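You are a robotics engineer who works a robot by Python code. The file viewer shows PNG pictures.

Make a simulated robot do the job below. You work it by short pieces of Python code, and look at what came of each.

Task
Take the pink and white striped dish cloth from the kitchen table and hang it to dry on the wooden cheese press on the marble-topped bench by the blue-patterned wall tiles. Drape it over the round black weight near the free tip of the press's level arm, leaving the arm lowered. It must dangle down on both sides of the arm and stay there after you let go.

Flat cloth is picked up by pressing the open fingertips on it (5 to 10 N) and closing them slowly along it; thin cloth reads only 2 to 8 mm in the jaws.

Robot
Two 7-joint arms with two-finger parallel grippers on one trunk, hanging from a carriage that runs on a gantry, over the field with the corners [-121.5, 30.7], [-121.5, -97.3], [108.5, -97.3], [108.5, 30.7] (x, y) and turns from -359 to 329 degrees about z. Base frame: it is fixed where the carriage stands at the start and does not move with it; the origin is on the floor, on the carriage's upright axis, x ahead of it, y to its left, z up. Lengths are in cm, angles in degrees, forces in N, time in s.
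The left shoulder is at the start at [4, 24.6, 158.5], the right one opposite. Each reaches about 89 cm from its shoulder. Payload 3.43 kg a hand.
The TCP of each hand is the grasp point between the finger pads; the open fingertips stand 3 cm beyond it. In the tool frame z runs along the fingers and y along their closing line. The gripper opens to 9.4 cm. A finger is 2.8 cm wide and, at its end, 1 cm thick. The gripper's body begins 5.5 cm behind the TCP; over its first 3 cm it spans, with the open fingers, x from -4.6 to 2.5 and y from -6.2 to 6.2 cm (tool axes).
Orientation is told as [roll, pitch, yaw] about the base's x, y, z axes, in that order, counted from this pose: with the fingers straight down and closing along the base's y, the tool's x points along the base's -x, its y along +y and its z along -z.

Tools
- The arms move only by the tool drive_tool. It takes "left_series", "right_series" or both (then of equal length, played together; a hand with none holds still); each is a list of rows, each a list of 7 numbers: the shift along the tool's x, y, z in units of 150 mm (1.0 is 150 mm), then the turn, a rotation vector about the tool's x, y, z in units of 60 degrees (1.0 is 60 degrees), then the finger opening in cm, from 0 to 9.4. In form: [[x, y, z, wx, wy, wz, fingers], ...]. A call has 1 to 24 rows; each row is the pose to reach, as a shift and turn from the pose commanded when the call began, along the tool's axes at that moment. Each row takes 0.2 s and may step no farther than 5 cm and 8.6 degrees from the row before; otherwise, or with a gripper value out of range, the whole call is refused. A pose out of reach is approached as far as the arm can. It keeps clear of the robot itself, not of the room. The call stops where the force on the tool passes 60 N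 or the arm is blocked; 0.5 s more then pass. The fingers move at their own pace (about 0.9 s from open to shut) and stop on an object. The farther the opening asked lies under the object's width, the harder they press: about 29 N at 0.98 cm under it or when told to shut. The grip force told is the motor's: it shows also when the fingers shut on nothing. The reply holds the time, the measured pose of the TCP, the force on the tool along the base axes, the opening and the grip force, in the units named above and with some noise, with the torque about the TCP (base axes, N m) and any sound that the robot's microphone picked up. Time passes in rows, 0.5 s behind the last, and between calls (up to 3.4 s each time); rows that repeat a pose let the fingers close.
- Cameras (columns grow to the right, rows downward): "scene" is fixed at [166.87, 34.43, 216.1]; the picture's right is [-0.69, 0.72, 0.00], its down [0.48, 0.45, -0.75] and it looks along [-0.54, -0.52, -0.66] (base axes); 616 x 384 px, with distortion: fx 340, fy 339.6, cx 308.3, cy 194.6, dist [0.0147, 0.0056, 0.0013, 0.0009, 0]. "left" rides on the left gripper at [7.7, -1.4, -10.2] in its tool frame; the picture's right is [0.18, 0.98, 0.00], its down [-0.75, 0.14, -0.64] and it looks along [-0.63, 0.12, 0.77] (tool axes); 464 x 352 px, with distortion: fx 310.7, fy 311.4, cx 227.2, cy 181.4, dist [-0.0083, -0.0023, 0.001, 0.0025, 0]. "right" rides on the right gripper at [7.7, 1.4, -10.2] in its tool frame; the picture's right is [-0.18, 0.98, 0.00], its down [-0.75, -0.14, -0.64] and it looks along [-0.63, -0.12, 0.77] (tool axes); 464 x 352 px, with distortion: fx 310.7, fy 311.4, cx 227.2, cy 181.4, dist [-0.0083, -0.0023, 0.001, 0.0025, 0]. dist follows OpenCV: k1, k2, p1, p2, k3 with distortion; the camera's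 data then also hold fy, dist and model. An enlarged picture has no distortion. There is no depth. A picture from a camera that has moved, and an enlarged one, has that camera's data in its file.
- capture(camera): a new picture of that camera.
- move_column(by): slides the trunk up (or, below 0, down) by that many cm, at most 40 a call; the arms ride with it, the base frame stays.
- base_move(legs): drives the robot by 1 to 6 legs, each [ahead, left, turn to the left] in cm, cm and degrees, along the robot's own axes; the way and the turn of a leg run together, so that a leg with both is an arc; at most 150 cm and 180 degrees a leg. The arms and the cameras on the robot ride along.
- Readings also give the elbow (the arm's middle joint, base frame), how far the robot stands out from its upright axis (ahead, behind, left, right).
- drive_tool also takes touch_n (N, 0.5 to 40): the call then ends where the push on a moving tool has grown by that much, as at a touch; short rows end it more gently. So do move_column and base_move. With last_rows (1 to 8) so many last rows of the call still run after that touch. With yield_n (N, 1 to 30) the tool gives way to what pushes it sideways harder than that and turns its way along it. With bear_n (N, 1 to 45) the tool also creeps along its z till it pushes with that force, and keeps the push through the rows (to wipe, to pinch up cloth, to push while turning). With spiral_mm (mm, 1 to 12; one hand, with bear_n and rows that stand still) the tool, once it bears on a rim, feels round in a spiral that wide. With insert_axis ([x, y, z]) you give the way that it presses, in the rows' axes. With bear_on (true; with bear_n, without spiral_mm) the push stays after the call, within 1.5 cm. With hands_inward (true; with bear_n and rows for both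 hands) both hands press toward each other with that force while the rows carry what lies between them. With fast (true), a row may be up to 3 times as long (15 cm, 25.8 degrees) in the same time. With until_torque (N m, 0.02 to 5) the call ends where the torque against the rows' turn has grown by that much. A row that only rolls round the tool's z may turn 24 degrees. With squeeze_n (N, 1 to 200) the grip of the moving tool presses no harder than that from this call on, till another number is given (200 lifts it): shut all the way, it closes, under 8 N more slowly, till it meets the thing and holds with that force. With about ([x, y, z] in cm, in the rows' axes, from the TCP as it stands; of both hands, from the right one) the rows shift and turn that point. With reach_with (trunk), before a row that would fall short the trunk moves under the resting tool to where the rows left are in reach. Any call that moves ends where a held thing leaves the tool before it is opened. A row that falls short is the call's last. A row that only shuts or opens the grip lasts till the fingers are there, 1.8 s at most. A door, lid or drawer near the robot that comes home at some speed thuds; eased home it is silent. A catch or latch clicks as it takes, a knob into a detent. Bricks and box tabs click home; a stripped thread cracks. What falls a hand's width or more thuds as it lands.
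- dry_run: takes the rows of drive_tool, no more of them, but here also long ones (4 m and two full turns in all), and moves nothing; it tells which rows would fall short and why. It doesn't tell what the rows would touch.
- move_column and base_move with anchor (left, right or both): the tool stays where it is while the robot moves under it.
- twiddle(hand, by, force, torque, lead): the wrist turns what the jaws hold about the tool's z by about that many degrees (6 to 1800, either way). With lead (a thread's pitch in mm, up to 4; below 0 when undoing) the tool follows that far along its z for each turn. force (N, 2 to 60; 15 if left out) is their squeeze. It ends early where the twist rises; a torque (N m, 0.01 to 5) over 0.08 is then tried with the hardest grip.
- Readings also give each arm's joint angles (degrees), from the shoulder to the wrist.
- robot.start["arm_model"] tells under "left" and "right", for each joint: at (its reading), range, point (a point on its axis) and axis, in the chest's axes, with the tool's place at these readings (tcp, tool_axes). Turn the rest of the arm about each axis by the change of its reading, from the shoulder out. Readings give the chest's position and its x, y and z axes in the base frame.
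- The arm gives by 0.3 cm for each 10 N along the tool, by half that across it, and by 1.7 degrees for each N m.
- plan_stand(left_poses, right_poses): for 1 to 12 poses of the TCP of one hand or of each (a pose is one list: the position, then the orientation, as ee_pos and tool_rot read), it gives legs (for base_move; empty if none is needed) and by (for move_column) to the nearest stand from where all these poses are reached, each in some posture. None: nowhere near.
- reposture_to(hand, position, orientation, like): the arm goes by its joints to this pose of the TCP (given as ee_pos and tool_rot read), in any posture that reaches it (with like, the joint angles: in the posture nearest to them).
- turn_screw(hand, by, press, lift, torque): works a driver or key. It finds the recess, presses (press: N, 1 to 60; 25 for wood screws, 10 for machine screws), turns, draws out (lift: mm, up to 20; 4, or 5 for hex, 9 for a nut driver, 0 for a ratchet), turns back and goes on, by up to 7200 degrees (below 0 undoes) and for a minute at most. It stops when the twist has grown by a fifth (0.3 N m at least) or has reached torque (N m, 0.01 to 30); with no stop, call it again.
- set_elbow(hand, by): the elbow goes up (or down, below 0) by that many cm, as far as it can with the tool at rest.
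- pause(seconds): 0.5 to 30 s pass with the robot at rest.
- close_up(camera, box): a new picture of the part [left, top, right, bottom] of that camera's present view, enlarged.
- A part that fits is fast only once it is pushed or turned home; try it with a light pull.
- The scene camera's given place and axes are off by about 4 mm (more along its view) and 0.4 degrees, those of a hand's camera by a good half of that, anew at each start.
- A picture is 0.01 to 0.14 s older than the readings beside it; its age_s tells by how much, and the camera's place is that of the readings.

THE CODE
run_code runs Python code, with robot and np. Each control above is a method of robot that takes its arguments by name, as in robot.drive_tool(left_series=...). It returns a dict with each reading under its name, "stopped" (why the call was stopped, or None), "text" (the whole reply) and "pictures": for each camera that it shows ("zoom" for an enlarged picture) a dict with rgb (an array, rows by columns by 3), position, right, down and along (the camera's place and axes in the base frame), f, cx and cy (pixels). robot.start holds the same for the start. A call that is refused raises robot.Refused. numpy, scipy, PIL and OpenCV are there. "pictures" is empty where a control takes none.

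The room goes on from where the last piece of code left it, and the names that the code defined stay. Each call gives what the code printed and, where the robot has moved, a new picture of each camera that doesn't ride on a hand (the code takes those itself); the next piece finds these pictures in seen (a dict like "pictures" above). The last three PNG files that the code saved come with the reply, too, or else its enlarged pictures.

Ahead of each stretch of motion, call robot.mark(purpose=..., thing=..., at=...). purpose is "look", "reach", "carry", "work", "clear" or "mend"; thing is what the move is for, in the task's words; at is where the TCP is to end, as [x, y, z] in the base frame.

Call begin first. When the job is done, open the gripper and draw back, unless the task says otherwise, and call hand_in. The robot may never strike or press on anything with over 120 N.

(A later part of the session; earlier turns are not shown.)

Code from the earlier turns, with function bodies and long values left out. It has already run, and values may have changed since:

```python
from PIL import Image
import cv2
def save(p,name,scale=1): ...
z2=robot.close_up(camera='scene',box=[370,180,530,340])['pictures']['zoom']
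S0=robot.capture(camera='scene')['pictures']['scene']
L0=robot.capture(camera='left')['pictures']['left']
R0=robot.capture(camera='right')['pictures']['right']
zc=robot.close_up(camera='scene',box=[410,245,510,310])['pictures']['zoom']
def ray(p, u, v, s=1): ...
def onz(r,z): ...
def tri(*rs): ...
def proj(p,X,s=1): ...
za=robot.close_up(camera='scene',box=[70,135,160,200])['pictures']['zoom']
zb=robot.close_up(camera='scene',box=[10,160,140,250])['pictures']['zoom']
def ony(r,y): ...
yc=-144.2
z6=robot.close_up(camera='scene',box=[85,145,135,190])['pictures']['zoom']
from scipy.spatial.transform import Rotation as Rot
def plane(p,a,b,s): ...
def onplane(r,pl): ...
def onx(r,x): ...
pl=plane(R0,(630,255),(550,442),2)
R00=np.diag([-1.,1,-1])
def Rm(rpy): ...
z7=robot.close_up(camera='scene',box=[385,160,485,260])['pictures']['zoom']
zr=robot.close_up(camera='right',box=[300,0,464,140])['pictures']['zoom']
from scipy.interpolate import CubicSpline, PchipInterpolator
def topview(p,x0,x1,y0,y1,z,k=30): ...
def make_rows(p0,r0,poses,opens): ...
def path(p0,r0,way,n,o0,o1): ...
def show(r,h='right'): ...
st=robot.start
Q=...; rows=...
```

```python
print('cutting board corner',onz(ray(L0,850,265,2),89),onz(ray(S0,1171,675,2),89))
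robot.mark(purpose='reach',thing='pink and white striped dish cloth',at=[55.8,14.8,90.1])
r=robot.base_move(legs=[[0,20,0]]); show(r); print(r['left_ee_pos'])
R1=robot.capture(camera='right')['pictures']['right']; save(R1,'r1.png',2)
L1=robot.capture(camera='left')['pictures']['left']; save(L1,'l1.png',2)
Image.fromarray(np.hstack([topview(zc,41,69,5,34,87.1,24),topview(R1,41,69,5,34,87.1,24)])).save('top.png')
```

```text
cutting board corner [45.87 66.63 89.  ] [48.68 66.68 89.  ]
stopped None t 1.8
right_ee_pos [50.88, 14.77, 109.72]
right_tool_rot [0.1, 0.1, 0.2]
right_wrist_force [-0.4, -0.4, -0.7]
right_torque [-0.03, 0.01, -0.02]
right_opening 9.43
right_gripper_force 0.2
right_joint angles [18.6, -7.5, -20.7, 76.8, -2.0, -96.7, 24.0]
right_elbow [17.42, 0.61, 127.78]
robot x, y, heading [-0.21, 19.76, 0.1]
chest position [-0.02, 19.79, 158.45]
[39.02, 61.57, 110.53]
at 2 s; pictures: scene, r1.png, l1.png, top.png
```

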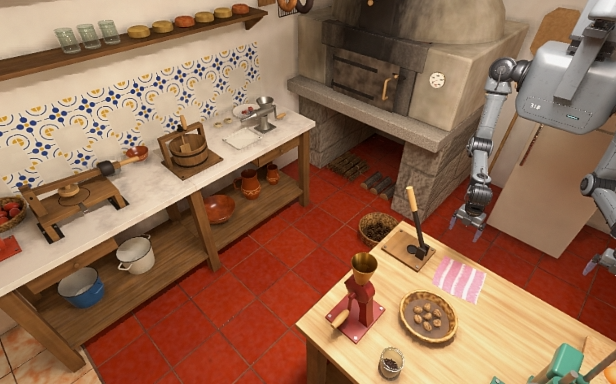

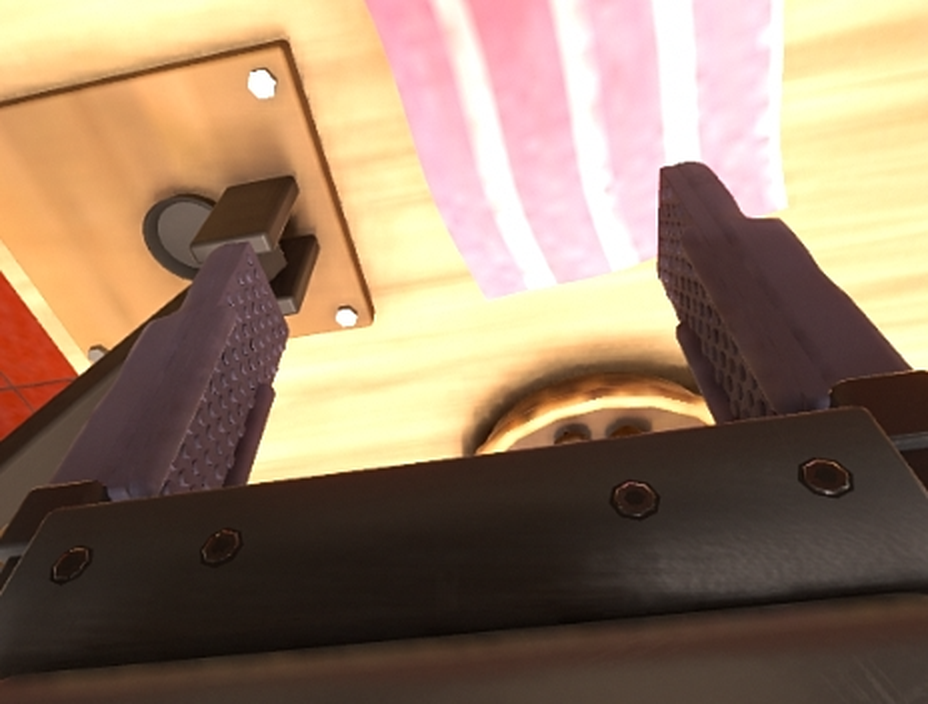

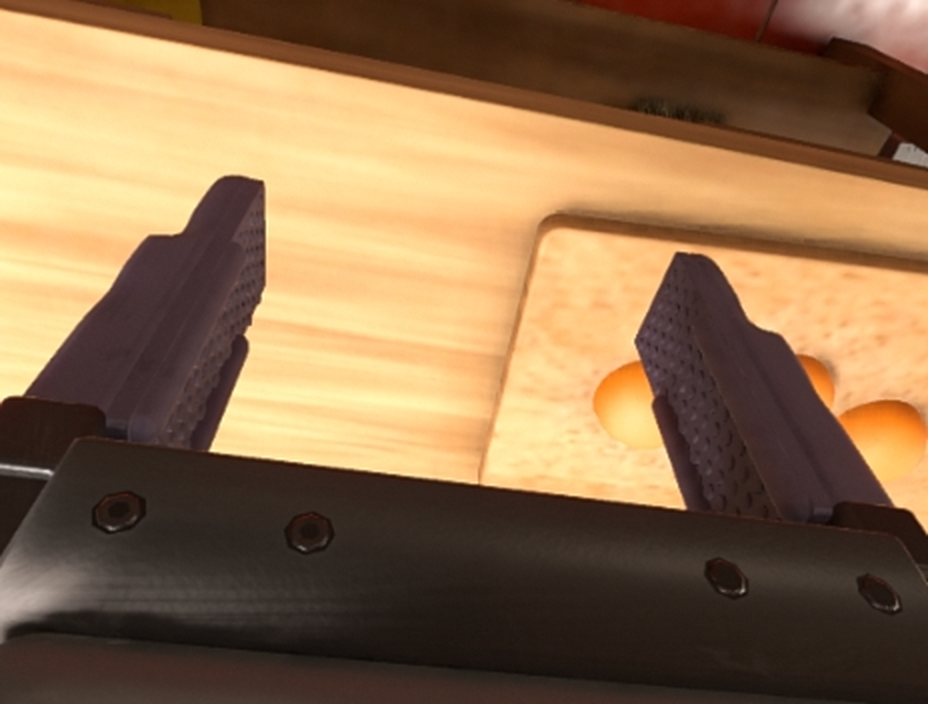

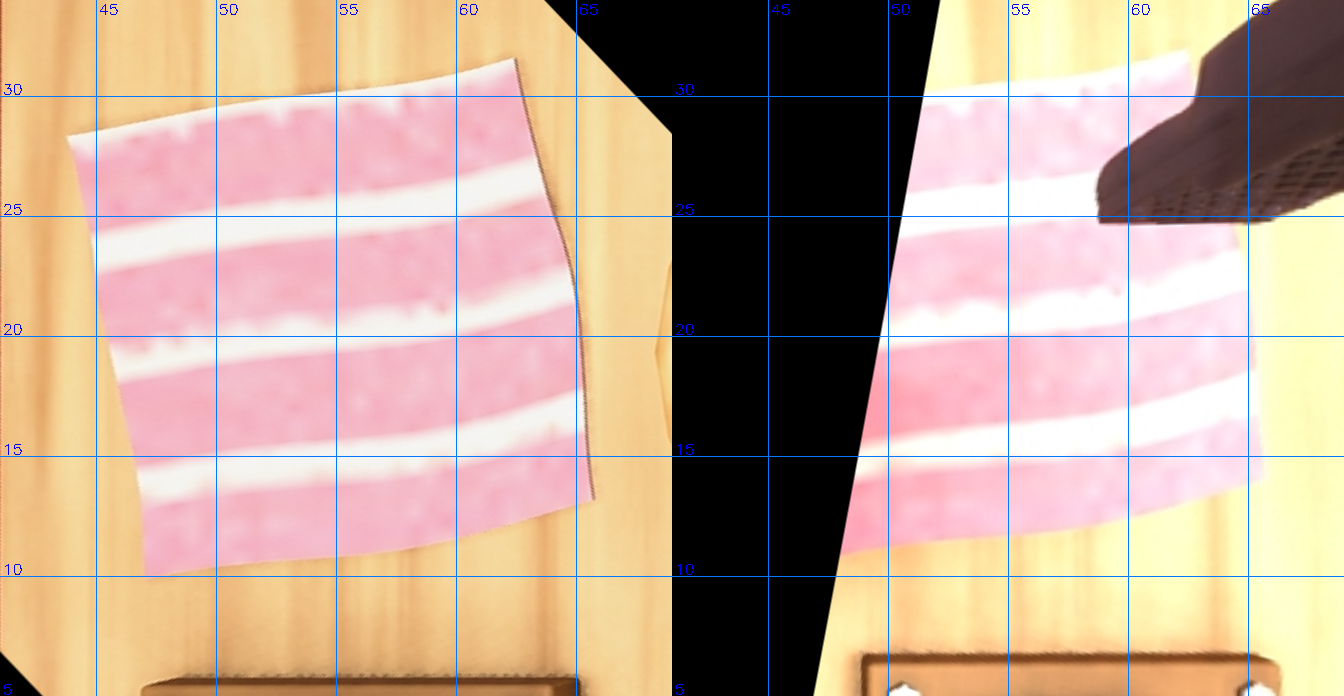

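```python
print(tri(ray(zc,286,456,2),ray(R0,806,250,2),ray(R1,486,298,2)), tri(ray(R0,806,250,2),ray(R1,486,298,2)))
print(tri(ray(L0,275,372,2),ray(R1,787,209,2)))
r=robot.move_column(by=-14); show(r); print(r['left_ee_pos'])
R2=robot.capture(camera='right')['pictures']['right']; save(R2,'r2.png',2)
Image.fromarray(np.hstack([topview(R1,41,69,5,34,86.5,24),topview(R2,41,69,5,34,86.5,24)])).save('top.png')
print(robot.dry_run(right_series=make_rows(r['right_ee_pos'],r['right_tool_rot'],[([56,15.2,91.5],[0,0,9]),([56,15.2,88.8],[0,0,9])],[5,5]))['text'])
```

```text
(array([65.67, 13.58, 86.98]), [0.3684931784653239, 0.12147689150532522, 0.4731438178308747]) (array([66.36, 13.99, 85.94]), [0.014455006757433365, 0.014455006757435543])
(array([63.33, 32.58, 85.94]), [0.07261992598268847, 0.07261992598266066])
stopped None t 4.1
right_ee_pos [51.06, 14.7, 95.93]
right_tool_rot [0.1, 0.1, 0.3]
right_wrist_force [0.4, 0.0, -0.4]
right_torque [0.0, 0.0, 0.03]
right_opening 9.43
right_gripper_force 0.1
right_joint angles [18.5, -7.6, -20.3, 76.9, -3.4, -96.9, 24.9]
right_elbow [17.89, 1.03, 113.74]
robot x, y, heading [-0.21, 19.81, 0.1]
chest position [-0.15, 19.91, 144.4]
[39.0, 61.49, 96.73]
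every row is in reach
at 4 s; pictures: scene, r2.png, top.png
```

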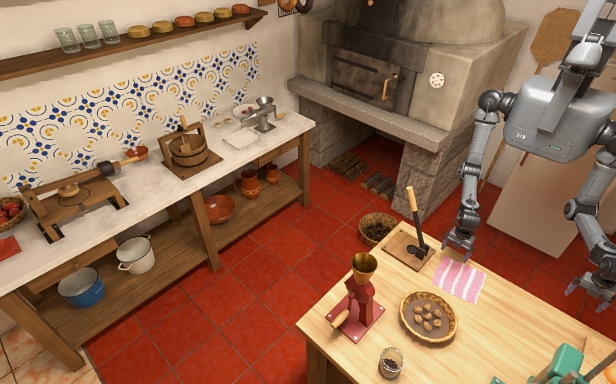

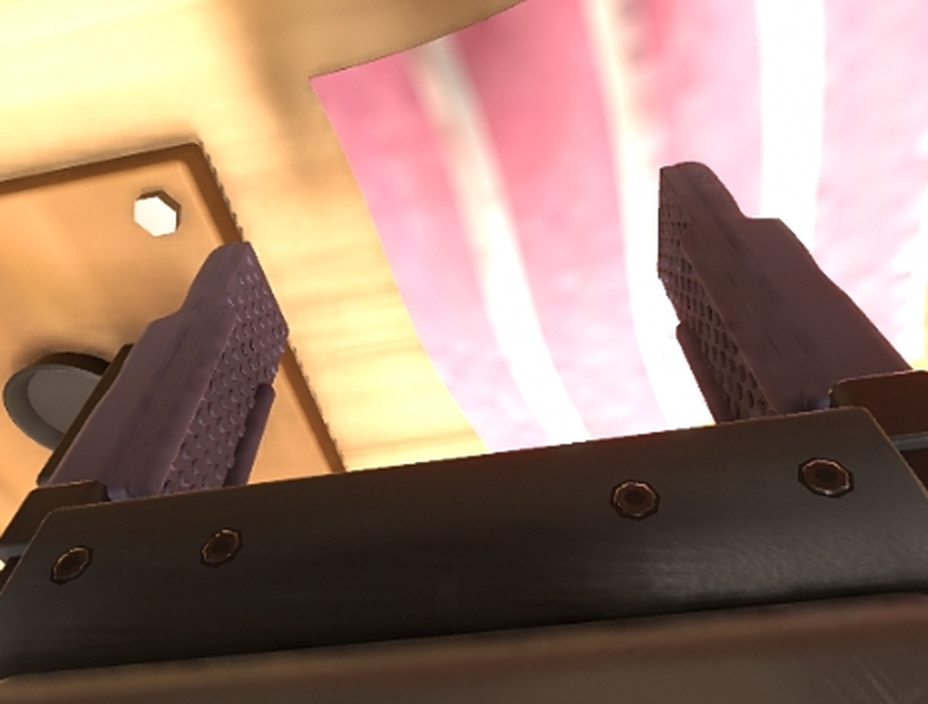

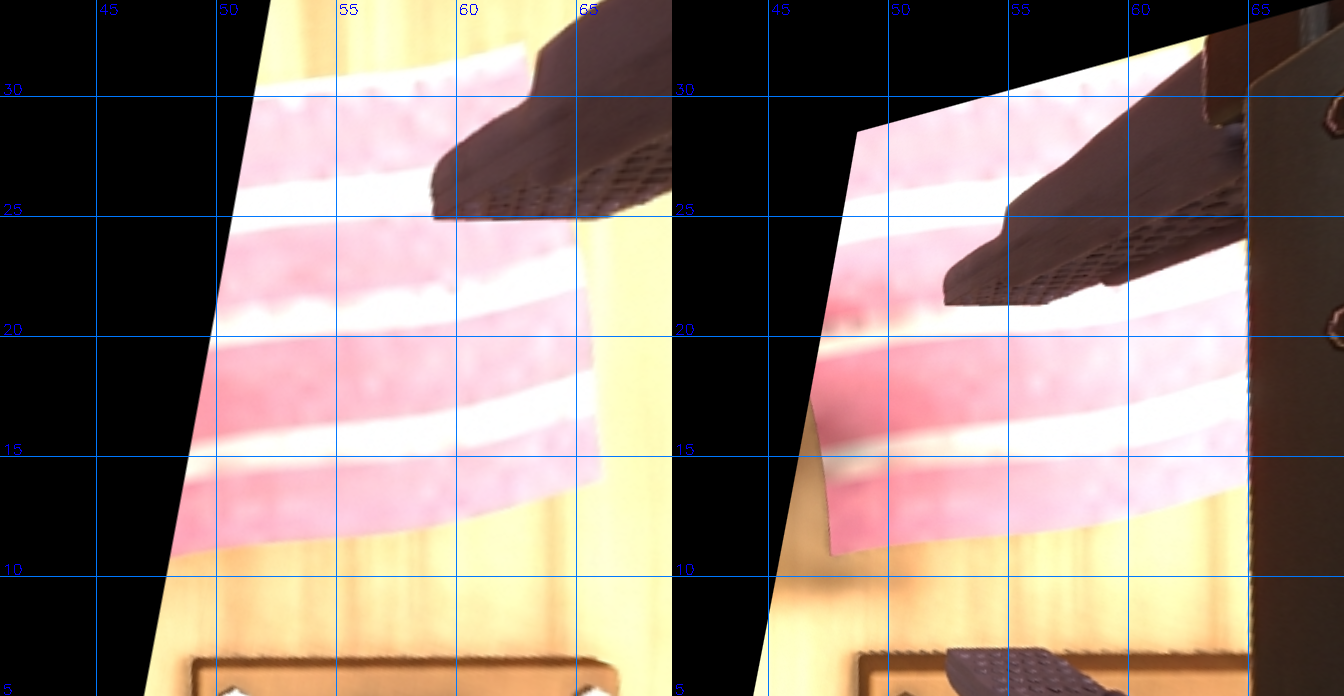

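```python
rows,Q=path(r['right_ee_pos'],r['right_tool_rot'],[[55.3,15.45,93,0,0,8],[56.3,15.6,90.6,0,0,9]],6,9.4,5.0)
r=robot.drive_tool(right_series=rows); show(r)
rows=[[0,0,0.25*(i+1)/15,0,0,0,5.0] for i in range(10)]
r=robot.drive_tool(right_series=rows,touch_n=3); show(r); print(r['text'])
R3=robot.capture(camera='right')['pictures']['right']; save(R3,'r3.png',2)
save(robot.close_up(camera='scene',box=[410,235,510,310])['pictures']['zoom'],'zc2.png',2)
```

```text
stopped None t 5.8
right_ee_pos [56.3, 15.65, 90.56]
right_tool_rot [-0.1, -0.1, 8.9]
right_wrist_force [-0.8, -0.4, 0.5]
right_torque [0.01, -0.01, -0.03]
right_opening 4.97
right_gripper_force 0.1
right_joint angles [30.7, -10.2, -18.4, 50.2, -6.4, -82.3, 18.5]
right_elbow [23.34, 2.31, 117.37]
robot x, y, heading [-0.21, 19.81, 0.1]
chest position [-0.16, 19.91, 144.4]
stopped stopped in row 8 (right hand): the force on the tool changed by as much as was asked; the commanded pose now lies on the row's line, as far along as the tool got t 7.8
right_ee_pos [56.21, 15.53, 89.19]
right_tool_rot [-0.2, 0.0, 8.9]
right_wrist_force [-1.2, 0.7, 1.8]
right_torque [-0.03, -0.03, -0.02]
right_opening 4.97
right_gripper_force 0.1
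right_joint angles [31.4, -10.2, -18.6, 47.0, -6.1, -79.7, 18.4]
right_elbow [23.97, 2.47, 117.96]
robot x, y, heading [-0.21, 19.81, 0.1]
chest position [-0.16, 19.91, 144.39]
t: 7.8
left_ee_pos: [38.91, 61.51, 96.57]
left_tool_rot: [0.0, 0.0, 0.3]
left_wrist_force: [0.1, -0.5, 0.0]
left_torque: [0.01, 0.0, 0.02]
left_opening: 9.41
left_gripper_force: 0.1
left_joint angles: [0.0, 0.1, 25.5, 102.9, 0.5, -102.9, -26.0]
left_elbow: [6.78, 45.68, 110.57]
right_ee_pos: [56.21, 15.53, 89.19]
right_tool_rot: [-0.2, 0.0, 8.9]
right_wrist_force: [-1.2, 0.7, 1.8]
right_torque: [-0.03, -0.03, -0.02]
right_opening: 4.97
right_gripper_force: 0.1
right_joint angles: [31.4, -10.2, -18.6, 47.0, -6.1, -79.7, 18.4]
right_elbow: [23.97, 2.47, 117.96]
right joints allow a turn about the tool's z of: [60.0, -260.0]
trunk travel left (down, up): [-59.7, 18.4]
robot x, y, heading: [-0.21, 19.81, 0.1]
stands out: [61.4, 9.4, 47.8, 31.3]
chest position: [-0.16, 19.91, 144.39]
chest axes: [[1.0, 0.0043, 0.0], [-0.0043, 1.0, 0.0], [0.0, 0.0, 1.0]]
stopped in row 8 (right hand): the force on the tool changed by as much as was asked; the commanded pose now lies on the row's line, as far along as the tool got
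at 8 s; pictures: scene, r3.png, zc2.png
```

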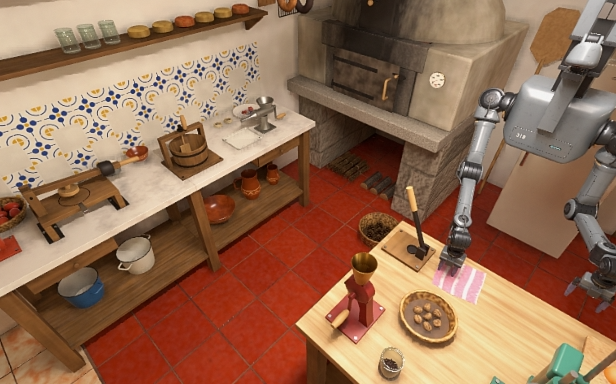

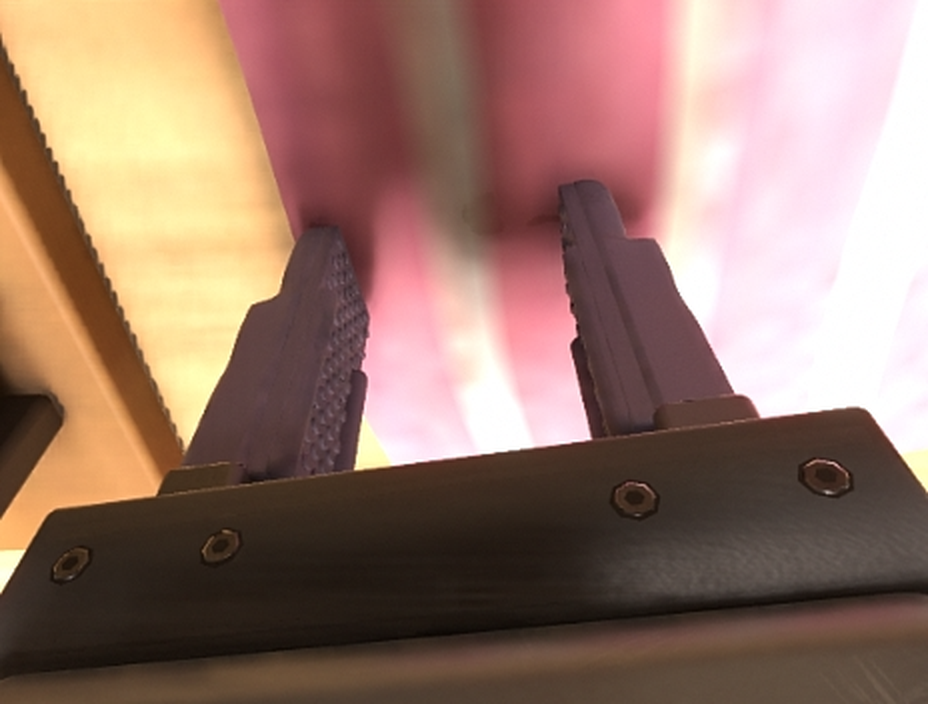

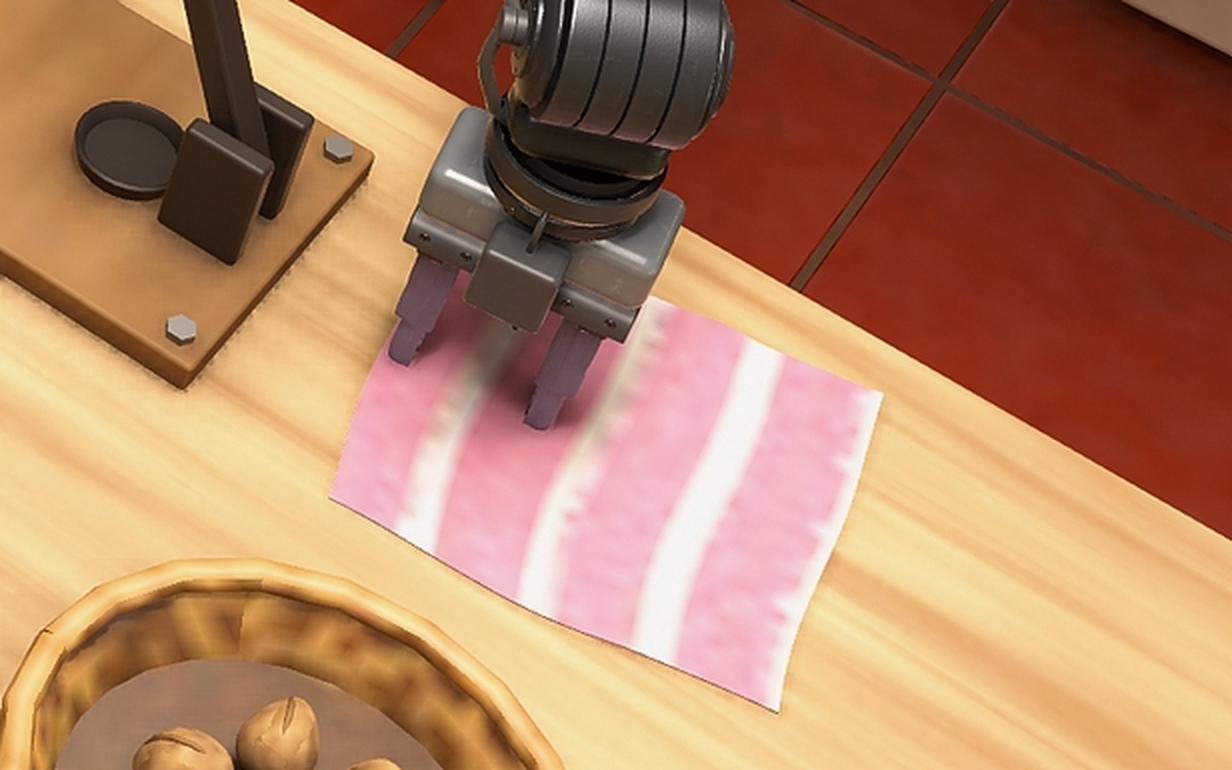

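```python
robot.mark(purpose='work',thing='pink and white striped dish cloth',at=[56.2,15.5,89.1])
ops=[5.0]*3+list(np.linspace(5,0,11)[1:])+[0]
rows=[[0,0,0,0,0,0,float(o)] for o in ops]
r=robot.drive_tool(right_series=rows,bear_n=7); show(r)
R4=robot.capture(camera='right')['pictures']['right']; save(R4,'r4.png',2)
save(robot.close_up(camera='scene',box=[410,235,510,310])['pictures']['zoom'],'zc2.png',2)
```

```text
stopped None t 27.3
right_ee_pos [56.25, 15.6, 89.15]
right_tool_rot [-0.2, -0.4, 9.1]
right_wrist_force [-1.2, -0.6, 8.1]
right_mean force [-0.43, -0.68, 6.88]
right_torque [-0.09, 0.11, -0.03]
right_opening 0.41
right_gripper_force 3.1
right_joint angles [31.4, -10.2, -19.0, 46.9, -5.9, -79.4, 18.3]
right_elbow [23.97, 2.47, 117.96]
robot x, y, heading [-0.21, 19.81, 0.1]
chest position [-0.13, 19.9, 144.41]
at 27 s; pictures: scene, r4.png, zc2.png
```

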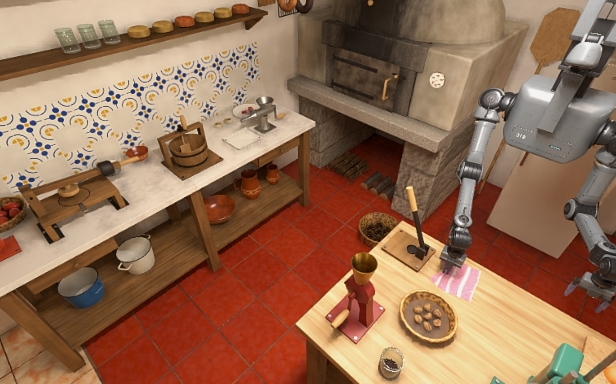

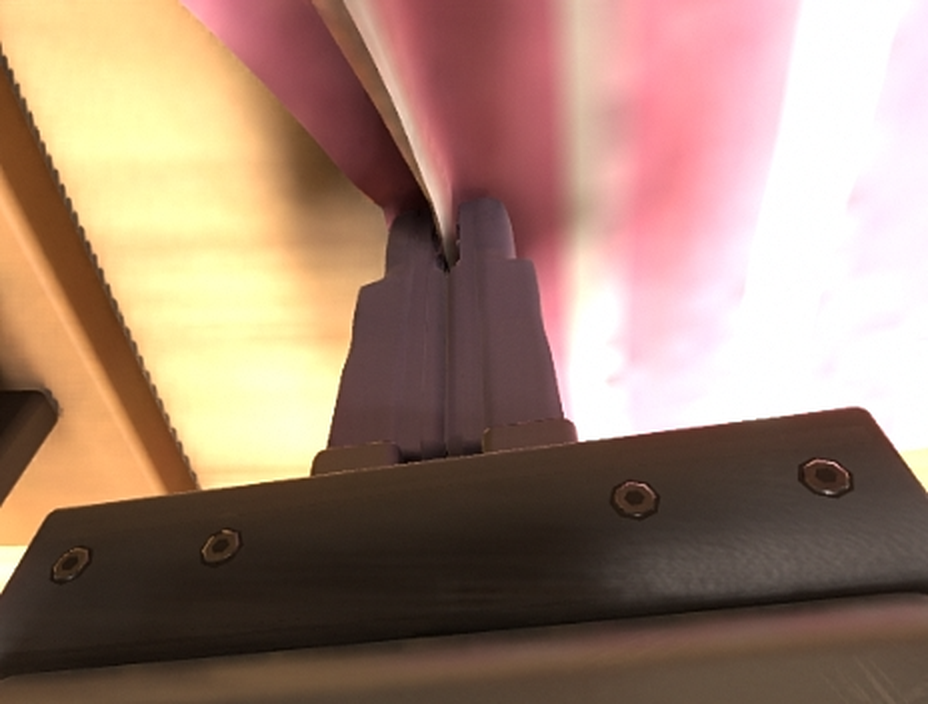

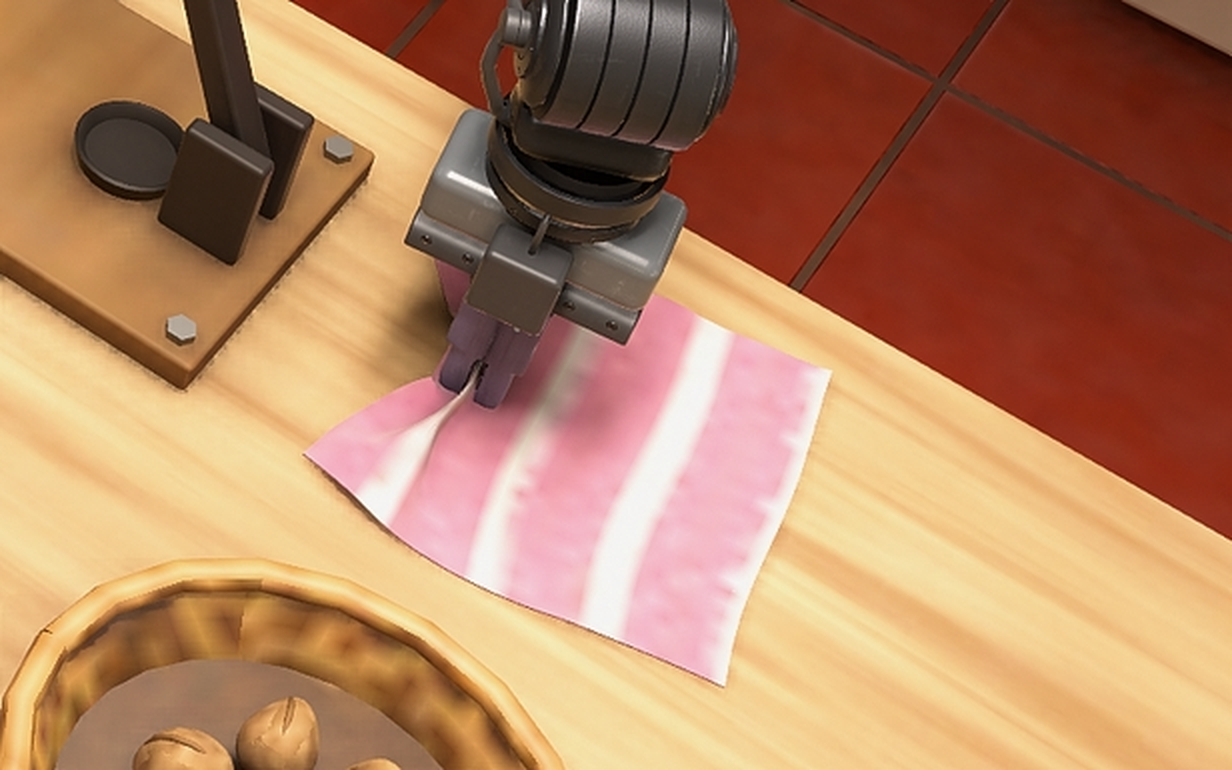

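```python
print(r['text'])
c=robot.capture(camera='right'); print(c['text']); save(c['pictures']['right'],'r4.png',2)
```

```text
t: 27.3
left_ee_pos: [38.96, 61.49, 96.59]
left_tool_rot: [0.0, 0.0, 0.3]
left_wrist_force: [-0.9, -0.3, 0.5]
left_mean force: [0.02, -0.02, -0.06]
left_torque: [-0.02, 0.02, -0.02]
left_opening: 9.41
left_gripper_force: 0.2
left_joint angles: [0.0, 0.1, 25.5, 102.9, 0.5, -102.9, -26.0]
left_elbow: [6.78, 45.68, 110.57]
right_ee_pos: [56.25, 15.6, 89.15]
right_tool_rot: [-0.2, -0.4, 9.1]
right_wrist_force: [-1.2, -0.6, 8.1]
right_mean force: [-0.43, -0.68, 6.88]
right_torque: [-0.09, 0.11, -0.03]
right_opening: 0.41
right_gripper_force: 3.1
right_joint angles: [31.4, -10.2, -19.0, 46.9, -5.9, -79.4, 18.3]
right_elbow: [23.97, 2.47, 117.96]
right joints allow a turn about the tool's z of: [60.0, -250.0]
trunk travel left (down, up): [-59.7, 18.4]
robot x, y, heading: [-0.21, 19.81, 0.1]
stands out: [61.4, 9.4, 47.7, 31.3]
chest position: [-0.13, 19.9, 144.41]
chest axes: [[1.0, 0.0042, 0.0004], [-0.0042, 1.0, -0.0002], [-0.0004, 0.0002, 1.0]]
taken
at 27 s; pictures: r4.png
```

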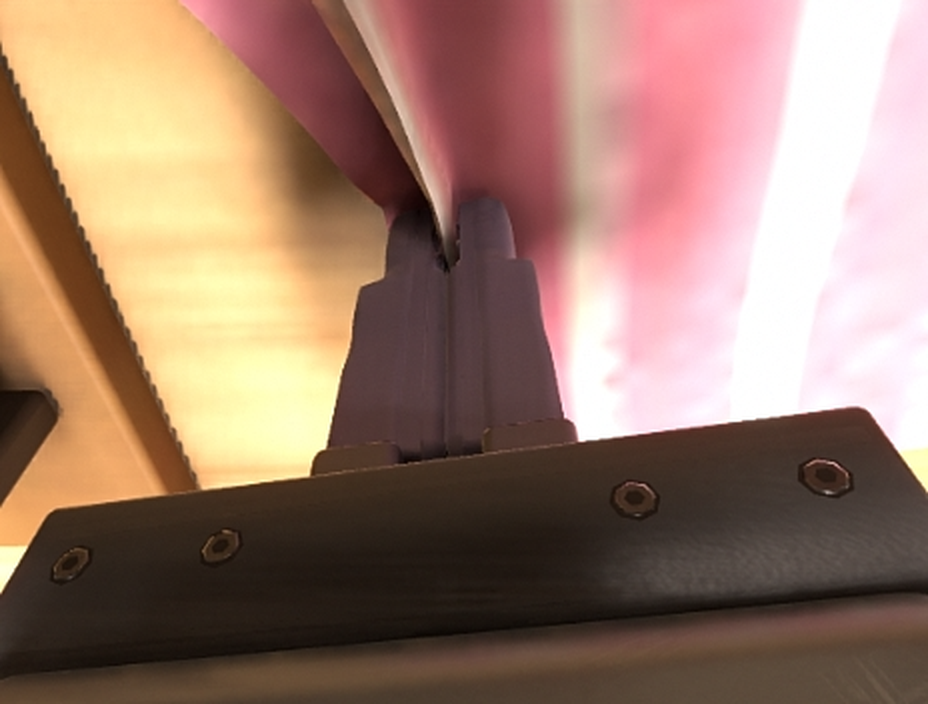

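```python
robot.mark(purpose='carry',thing='pink and white striped dish cloth',at=[135.7,-147.5,114.5])
r=robot.move_column(by=16); show(r)
R5=robot.capture(camera='right')['pictures']['right']; save(R5,'r5.png',2)
zc3=robot.close_up(camera='scene',box=[420,220,520,295])['pictures']['zoom']; save(zc3,'zc2.png',2)
L5=robot.capture(camera='left')['pictures']['left']; save(L5,'l5.png',2)
```

```text
stopped the arm was blocked (arm near the robot's body); the commanded pose is now the measured one t 28.4
right_ee_pos [56.23, 15.67, 90.86]
right_tool_rot [-0.3, -0.2, 9.2]
right_wrist_force [0.1, 0.2, -0.1]
right_torque [-0.01, 0.0, 0.0]
right_opening 0.2
right_gripper_force 29.6
right_joint angles [31.2, -10.3, -19.0, 47.0, -5.4, -79.4, 17.8]
right_elbow [23.73, 2.11, 119.27]
robot x, y, heading [-0.22, 19.81, 0.1]
chest position [-0.04, 19.95, 146.2]
at 29 s; pictures: scene, r5.png, zc2.png, l5.png
```

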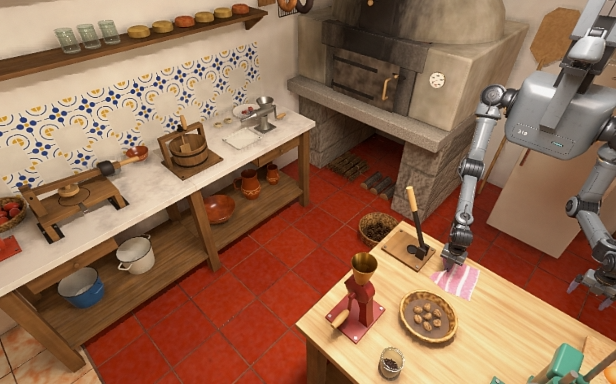

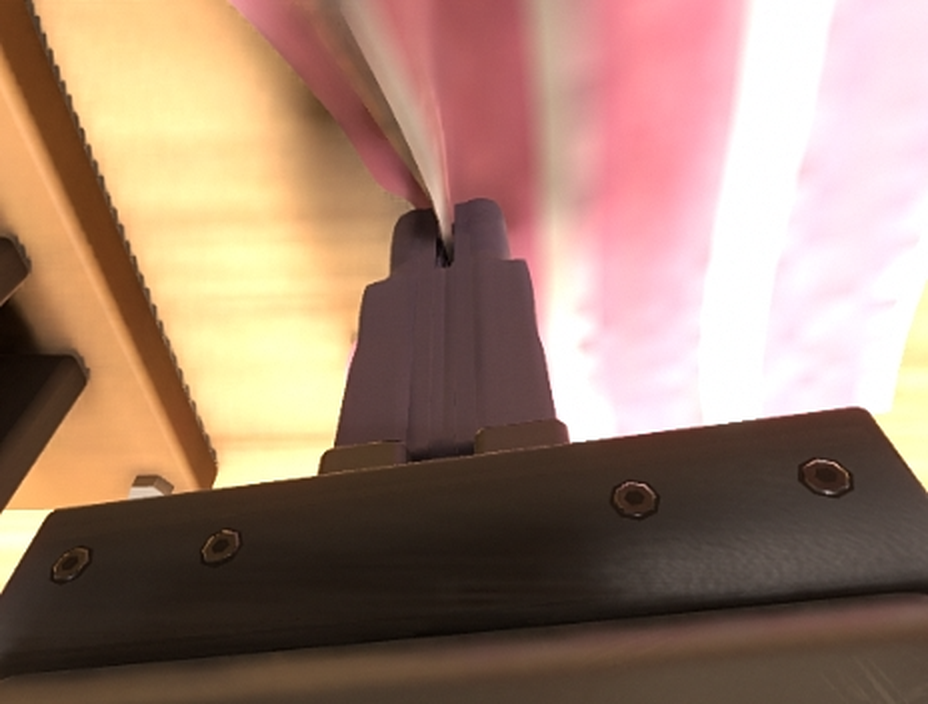

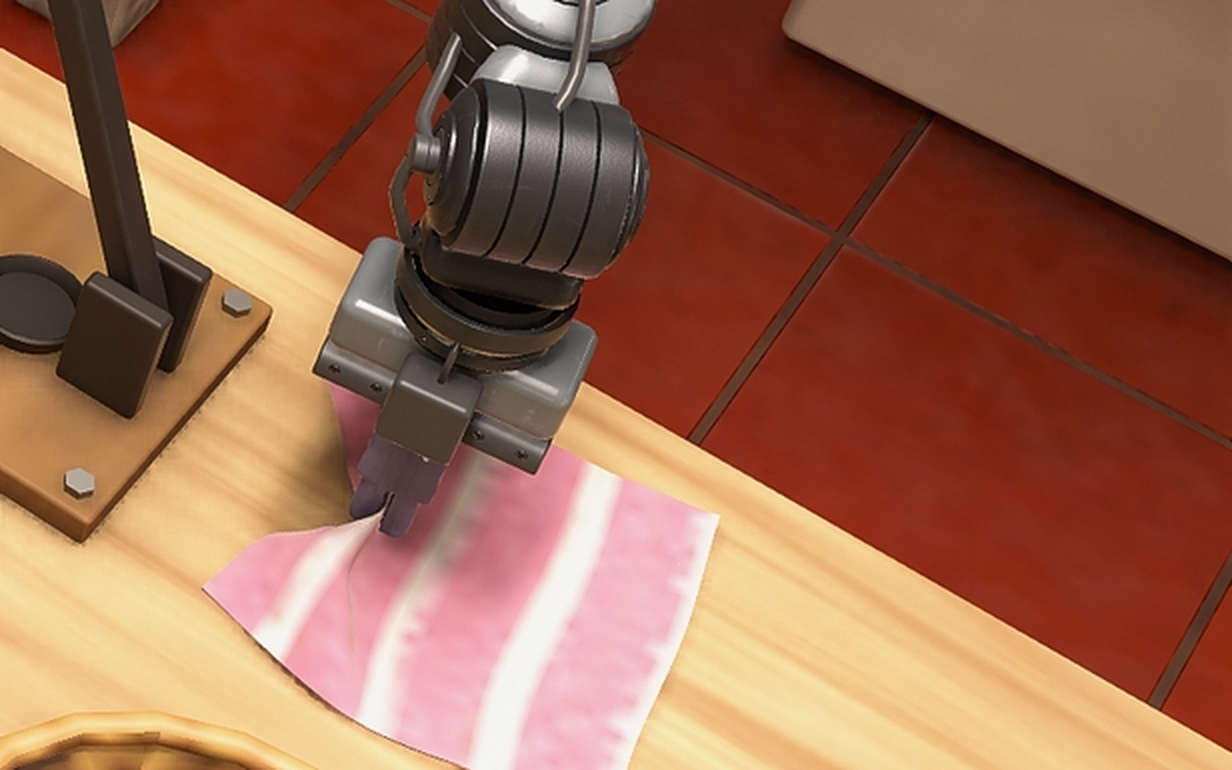

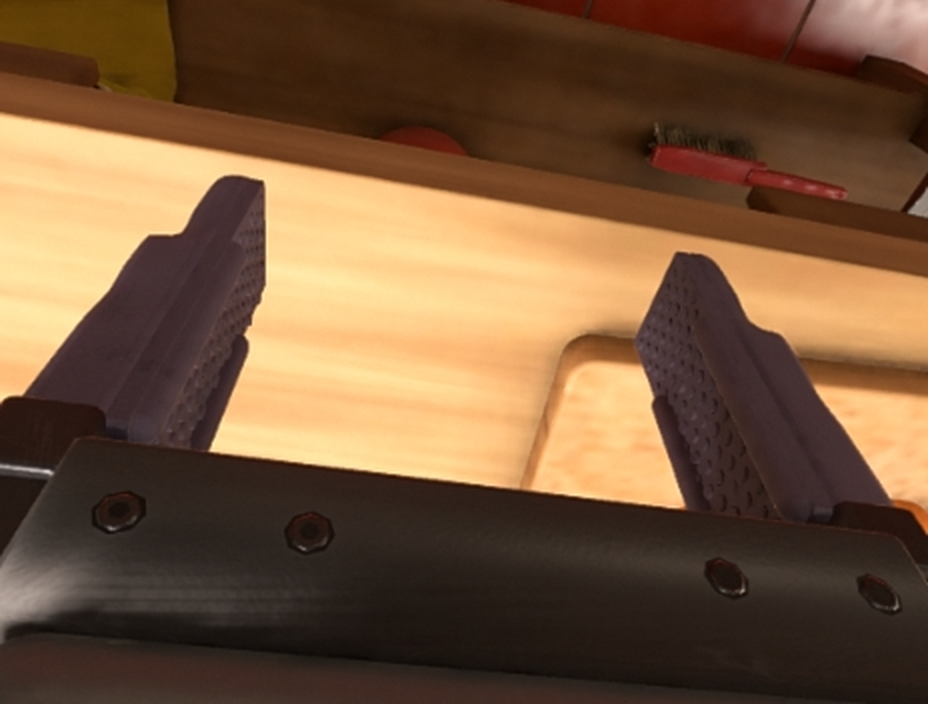

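```python
for way in ([[55,15,96,0,0,9],[50,12,107,0,0,9]],[[55,15,97,0,0,9],[50,12,106,0,0,9],[42,6,110,0,0,9]],[[56.2,15,98,0,0,9],[56.2,14,105,0,0,9]]):
    rows,Q=path(r['right_ee_pos'],r['right_tool_rot'],way,10,0,0)
    print(robot.dry_run(right_series=rows)['text'])
```

```text
every row is in reach
every row is in reach
every row is in reach
at 29 s; pictures: scene
```

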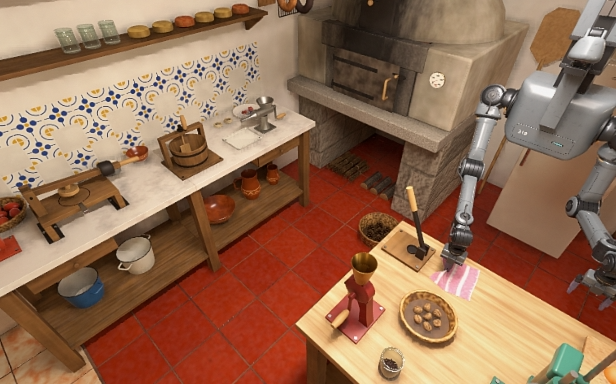

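```python
rows,Q=path(r['right_ee_pos'],r['right_tool_rot'],[[55.3,15.2,98,0,0,9],[51,13,105,0,0,9],[43,9,107,0,0,9]],14,0,0)
print(robot.dry_run(right_series=rows)['text'])
r=robot.drive_tool(right_series=rows); show(r)
R5=robot.capture(camera='right')['pictures']['right']; save(R5,'r5.png',2)
c=proj(S0,np.array(r['right_ee_pos'])-[0,0,8]); print(c)
zc3=robot.close_up(camera='scene',box=[int(c[0]-50),int(c[1]-32),int(c[0]+50),int(c[1]+32)])['pictures']['zoom']; save(zc3,'zc2.png',2)
```

```text
every row is in reach
stopped None t 33.5
right_ee_pos [42.83, 8.97, 106.82]
right_tool_rot [0.0, -0.2, 9.1]
right_wrist_force [-0.5, 0.1, 0.4]
right_torque [-0.02, -0.03, -0.01]
right_opening 0.2
right_gripper_force 29.1
right_joint angles [81.2, 27.3, -101.8, 102.0, -76.0, -11.1, 155.4]
right_elbow [35.26, -17.05, 140.87]
robot x, y, heading [-0.21, 19.81, 0.1]
chest position [-0.03, 19.9, 146.26]
[453.65 232.69]
at 34 s; pictures: scene, r5.png, zc2.png
```

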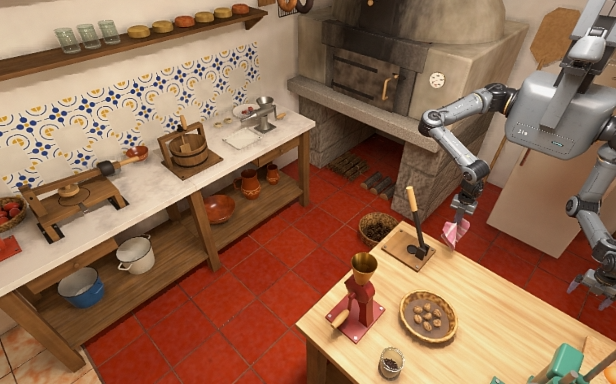

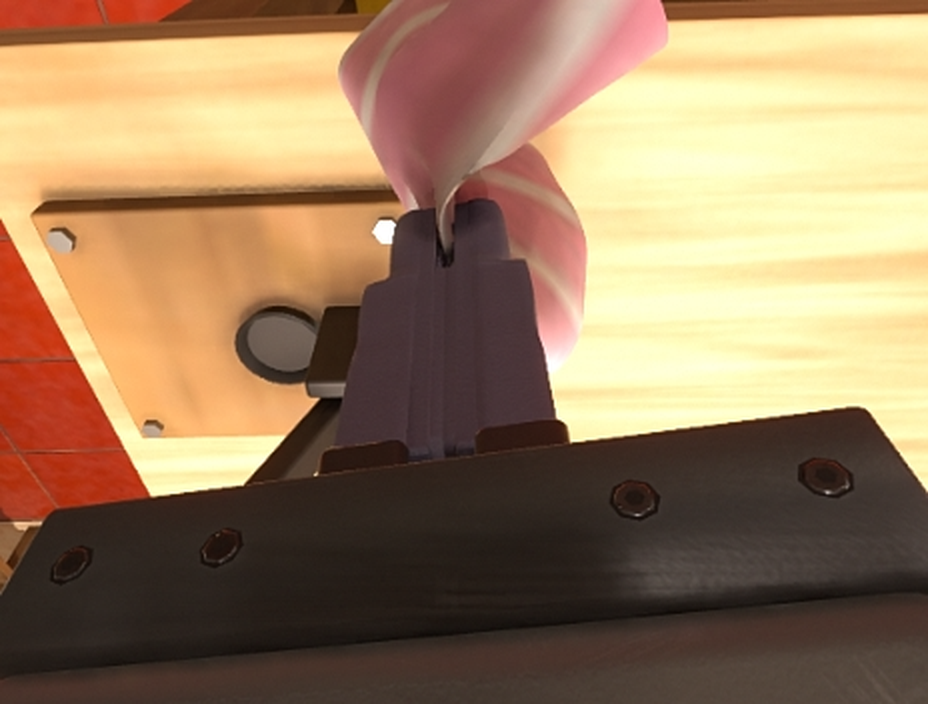

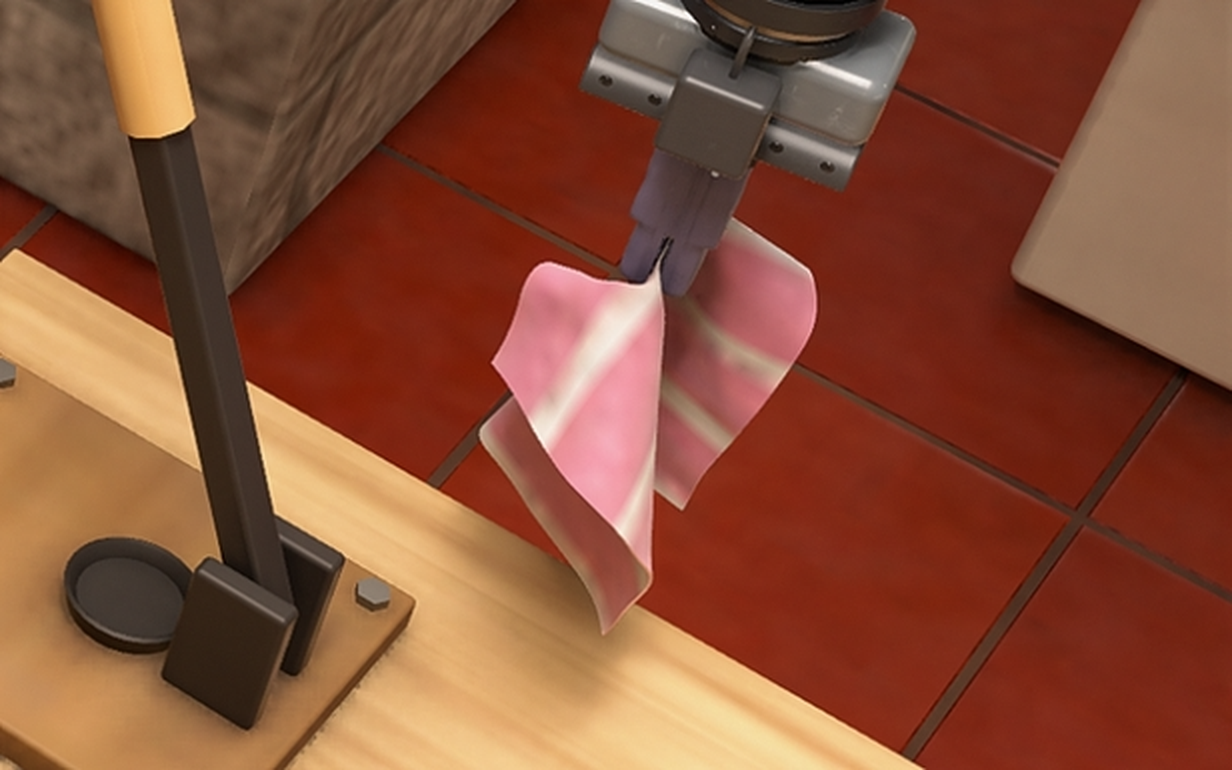

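```python
r=robot.move_column(by=12); show(r)
if r['stopped'] is None:
    x,y,h=r['robot x, y, heading']
    y1=-68.0
    d=np.array([99-x,-88-y1]); a=np.radians(4.5)
    dl=np.array([[np.cos(a),-np.sin(a)],[np.sin(a),np.cos(a)]])@d
    r=robot.base_move(legs=[[0,float(y1-y),0],[float(dl[0]),float(dl[1]),-9]]); show(r); print(r['left_ee_pos'])
R6=robot.capture(camera='right')['pictures']['right']; save(R6,'r6.png',2)
c=proj(S0,np.array(r['right_ee_pos'])-[0,0,8]); print(c)
zc3=robot.close_up(camera='scene',box=[int(c[0]-60),int(c[1]-45),int(c[0]+40),int(c[1]+25)])['pictures']['zoom']; save(zc3,'zc2.png',2)
```

```text
stopped the arm was blocked (arm near the robot's body); the commanded pose is now the measured one t 37.0
right_ee_pos [42.93, 8.82, 107.99]
right_tool_rot [0.0, -0.3, 9.1]
right_wrist_force [0.5, -0.3, -0.4]
right_torque [0.01, -0.01, 0.01]
right_opening 0.2
right_gripper_force 28.8
right_joint angles [81.6, 27.4, -101.9, 102.3, -76.0, -10.9, 155.6]
right_elbow [35.24, -17.51, 142.04]
robot x, y, heading [-0.22, 19.81, 0.1]
chest position [-0.09, 19.84, 147.17]
[453.95 230.92]
at 38 s; pictures: scene, r6.png, zc2.png
```

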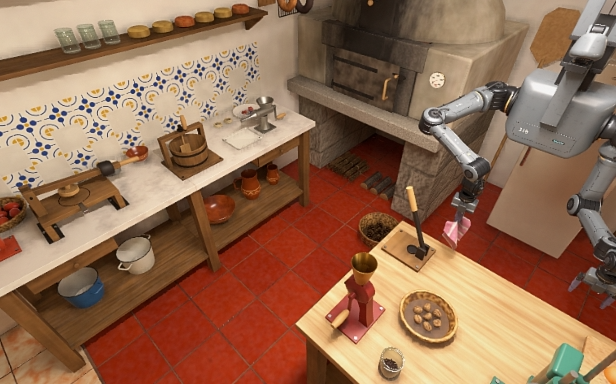

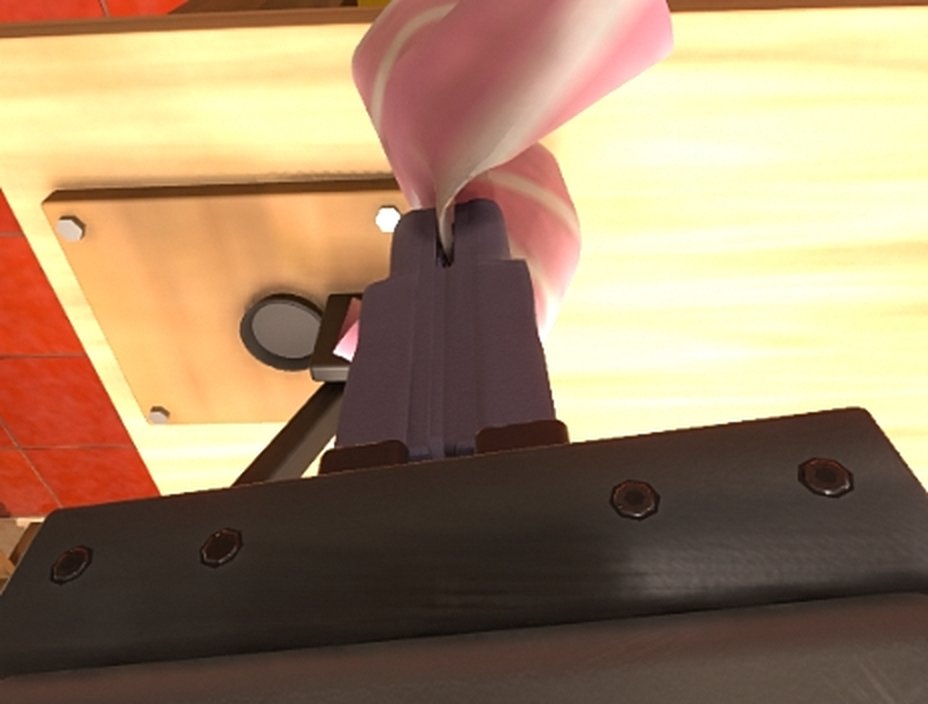

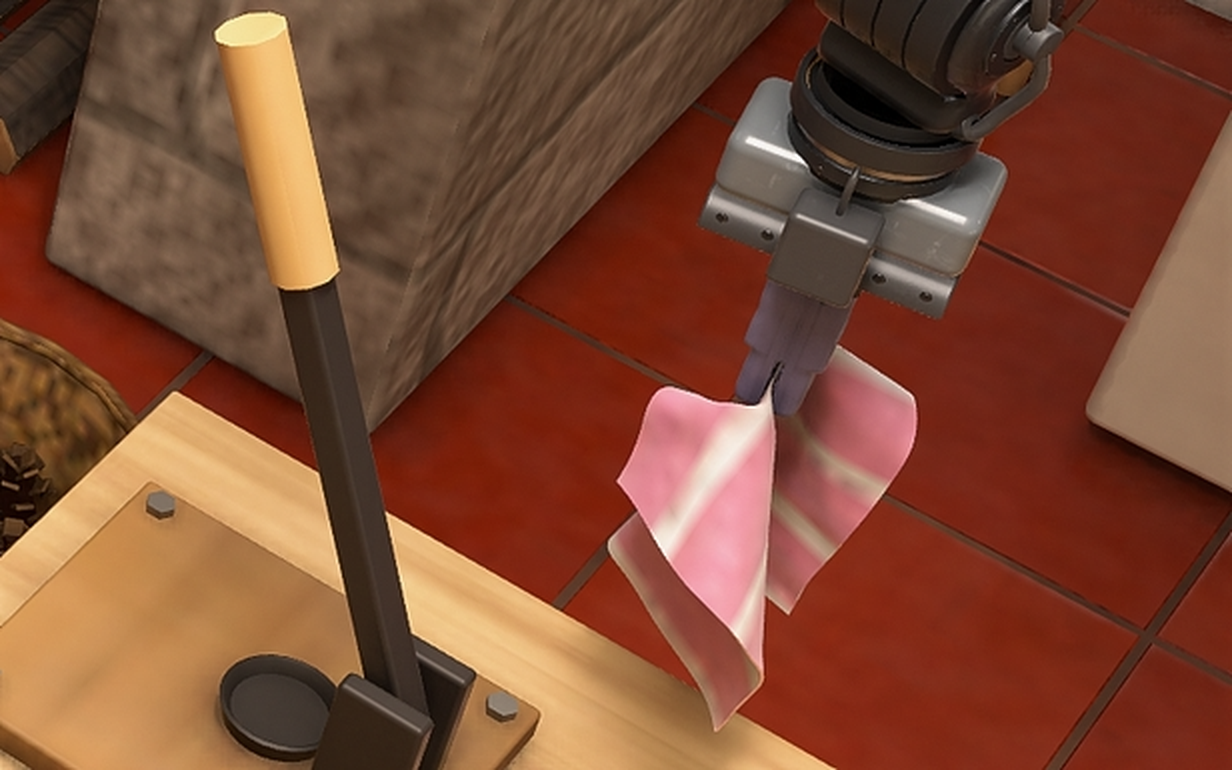

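```python
print(r['text'])
for way in ([[42,-12,108,0,0,9]],[[42,-12,119,0,0,9]],[[42,-12,119,0,0,9],[45.5,-33.5,114,0,0,9]]):
    rows,Q=path(r['right_ee_pos'],r['right_tool_rot'],way,18,0,0)
    print(robot.dry_run(right_series=rows)['text'])
save(robot.close_up(camera='scene',box=[400,30,616,230])['pictures']['zoom'],'zrob.png',2)
```

```text
t: 37.0
left_ee_pos: [39.09, 61.68, 99.73]
left_tool_rot: [0.0, -0.1, 0.3]
left_wrist_force: [0.0, -0.5, 0.5]
left_torque: [-0.02, -0.02, -0.07]
left_opening: 9.41
left_gripper_force: 0.1
left_joint angles: [0.1, 0.2, 25.6, 103.4, 0.5, -103.5, -26.0]
left_elbow: [6.29, 45.74, 113.24]
right_ee_pos: [42.93, 8.82, 107.99]
right_tool_rot: [0.0, -0.3, 9.1]
right_wrist_force: [0.5, -0.3, -0.4]
right_torque: [0.01, -0.01, 0.01]
right_opening: 0.2
right_gripper_force: 28.8
right_joint angles: [81.6, 27.4, -101.9, 102.3, -76.0, -10.9, 155.6]
right_elbow: [35.24, -17.51, 142.04]
trunk travel left (down, up): [-62.4, 15.7]
robot x, y, heading: [-0.22, 19.81, 0.1]
stands out: [49.8, 9.4, 47.8, 44.4]
chest position: [-0.09, 19.84, 147.17]
chest axes: [[1.0, 0.0043, 0.0004], [-0.0043, 1.0, 0.0], [-0.0004, 0.0, 1.0]]
stops so far: 2
stopped: the arm was blocked (arm near the robot's body); the commanded pose is now the measured one
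every row is in reach
every row is in reach
every row is in reach
at 39 s; pictures: scene, zrob.png
```

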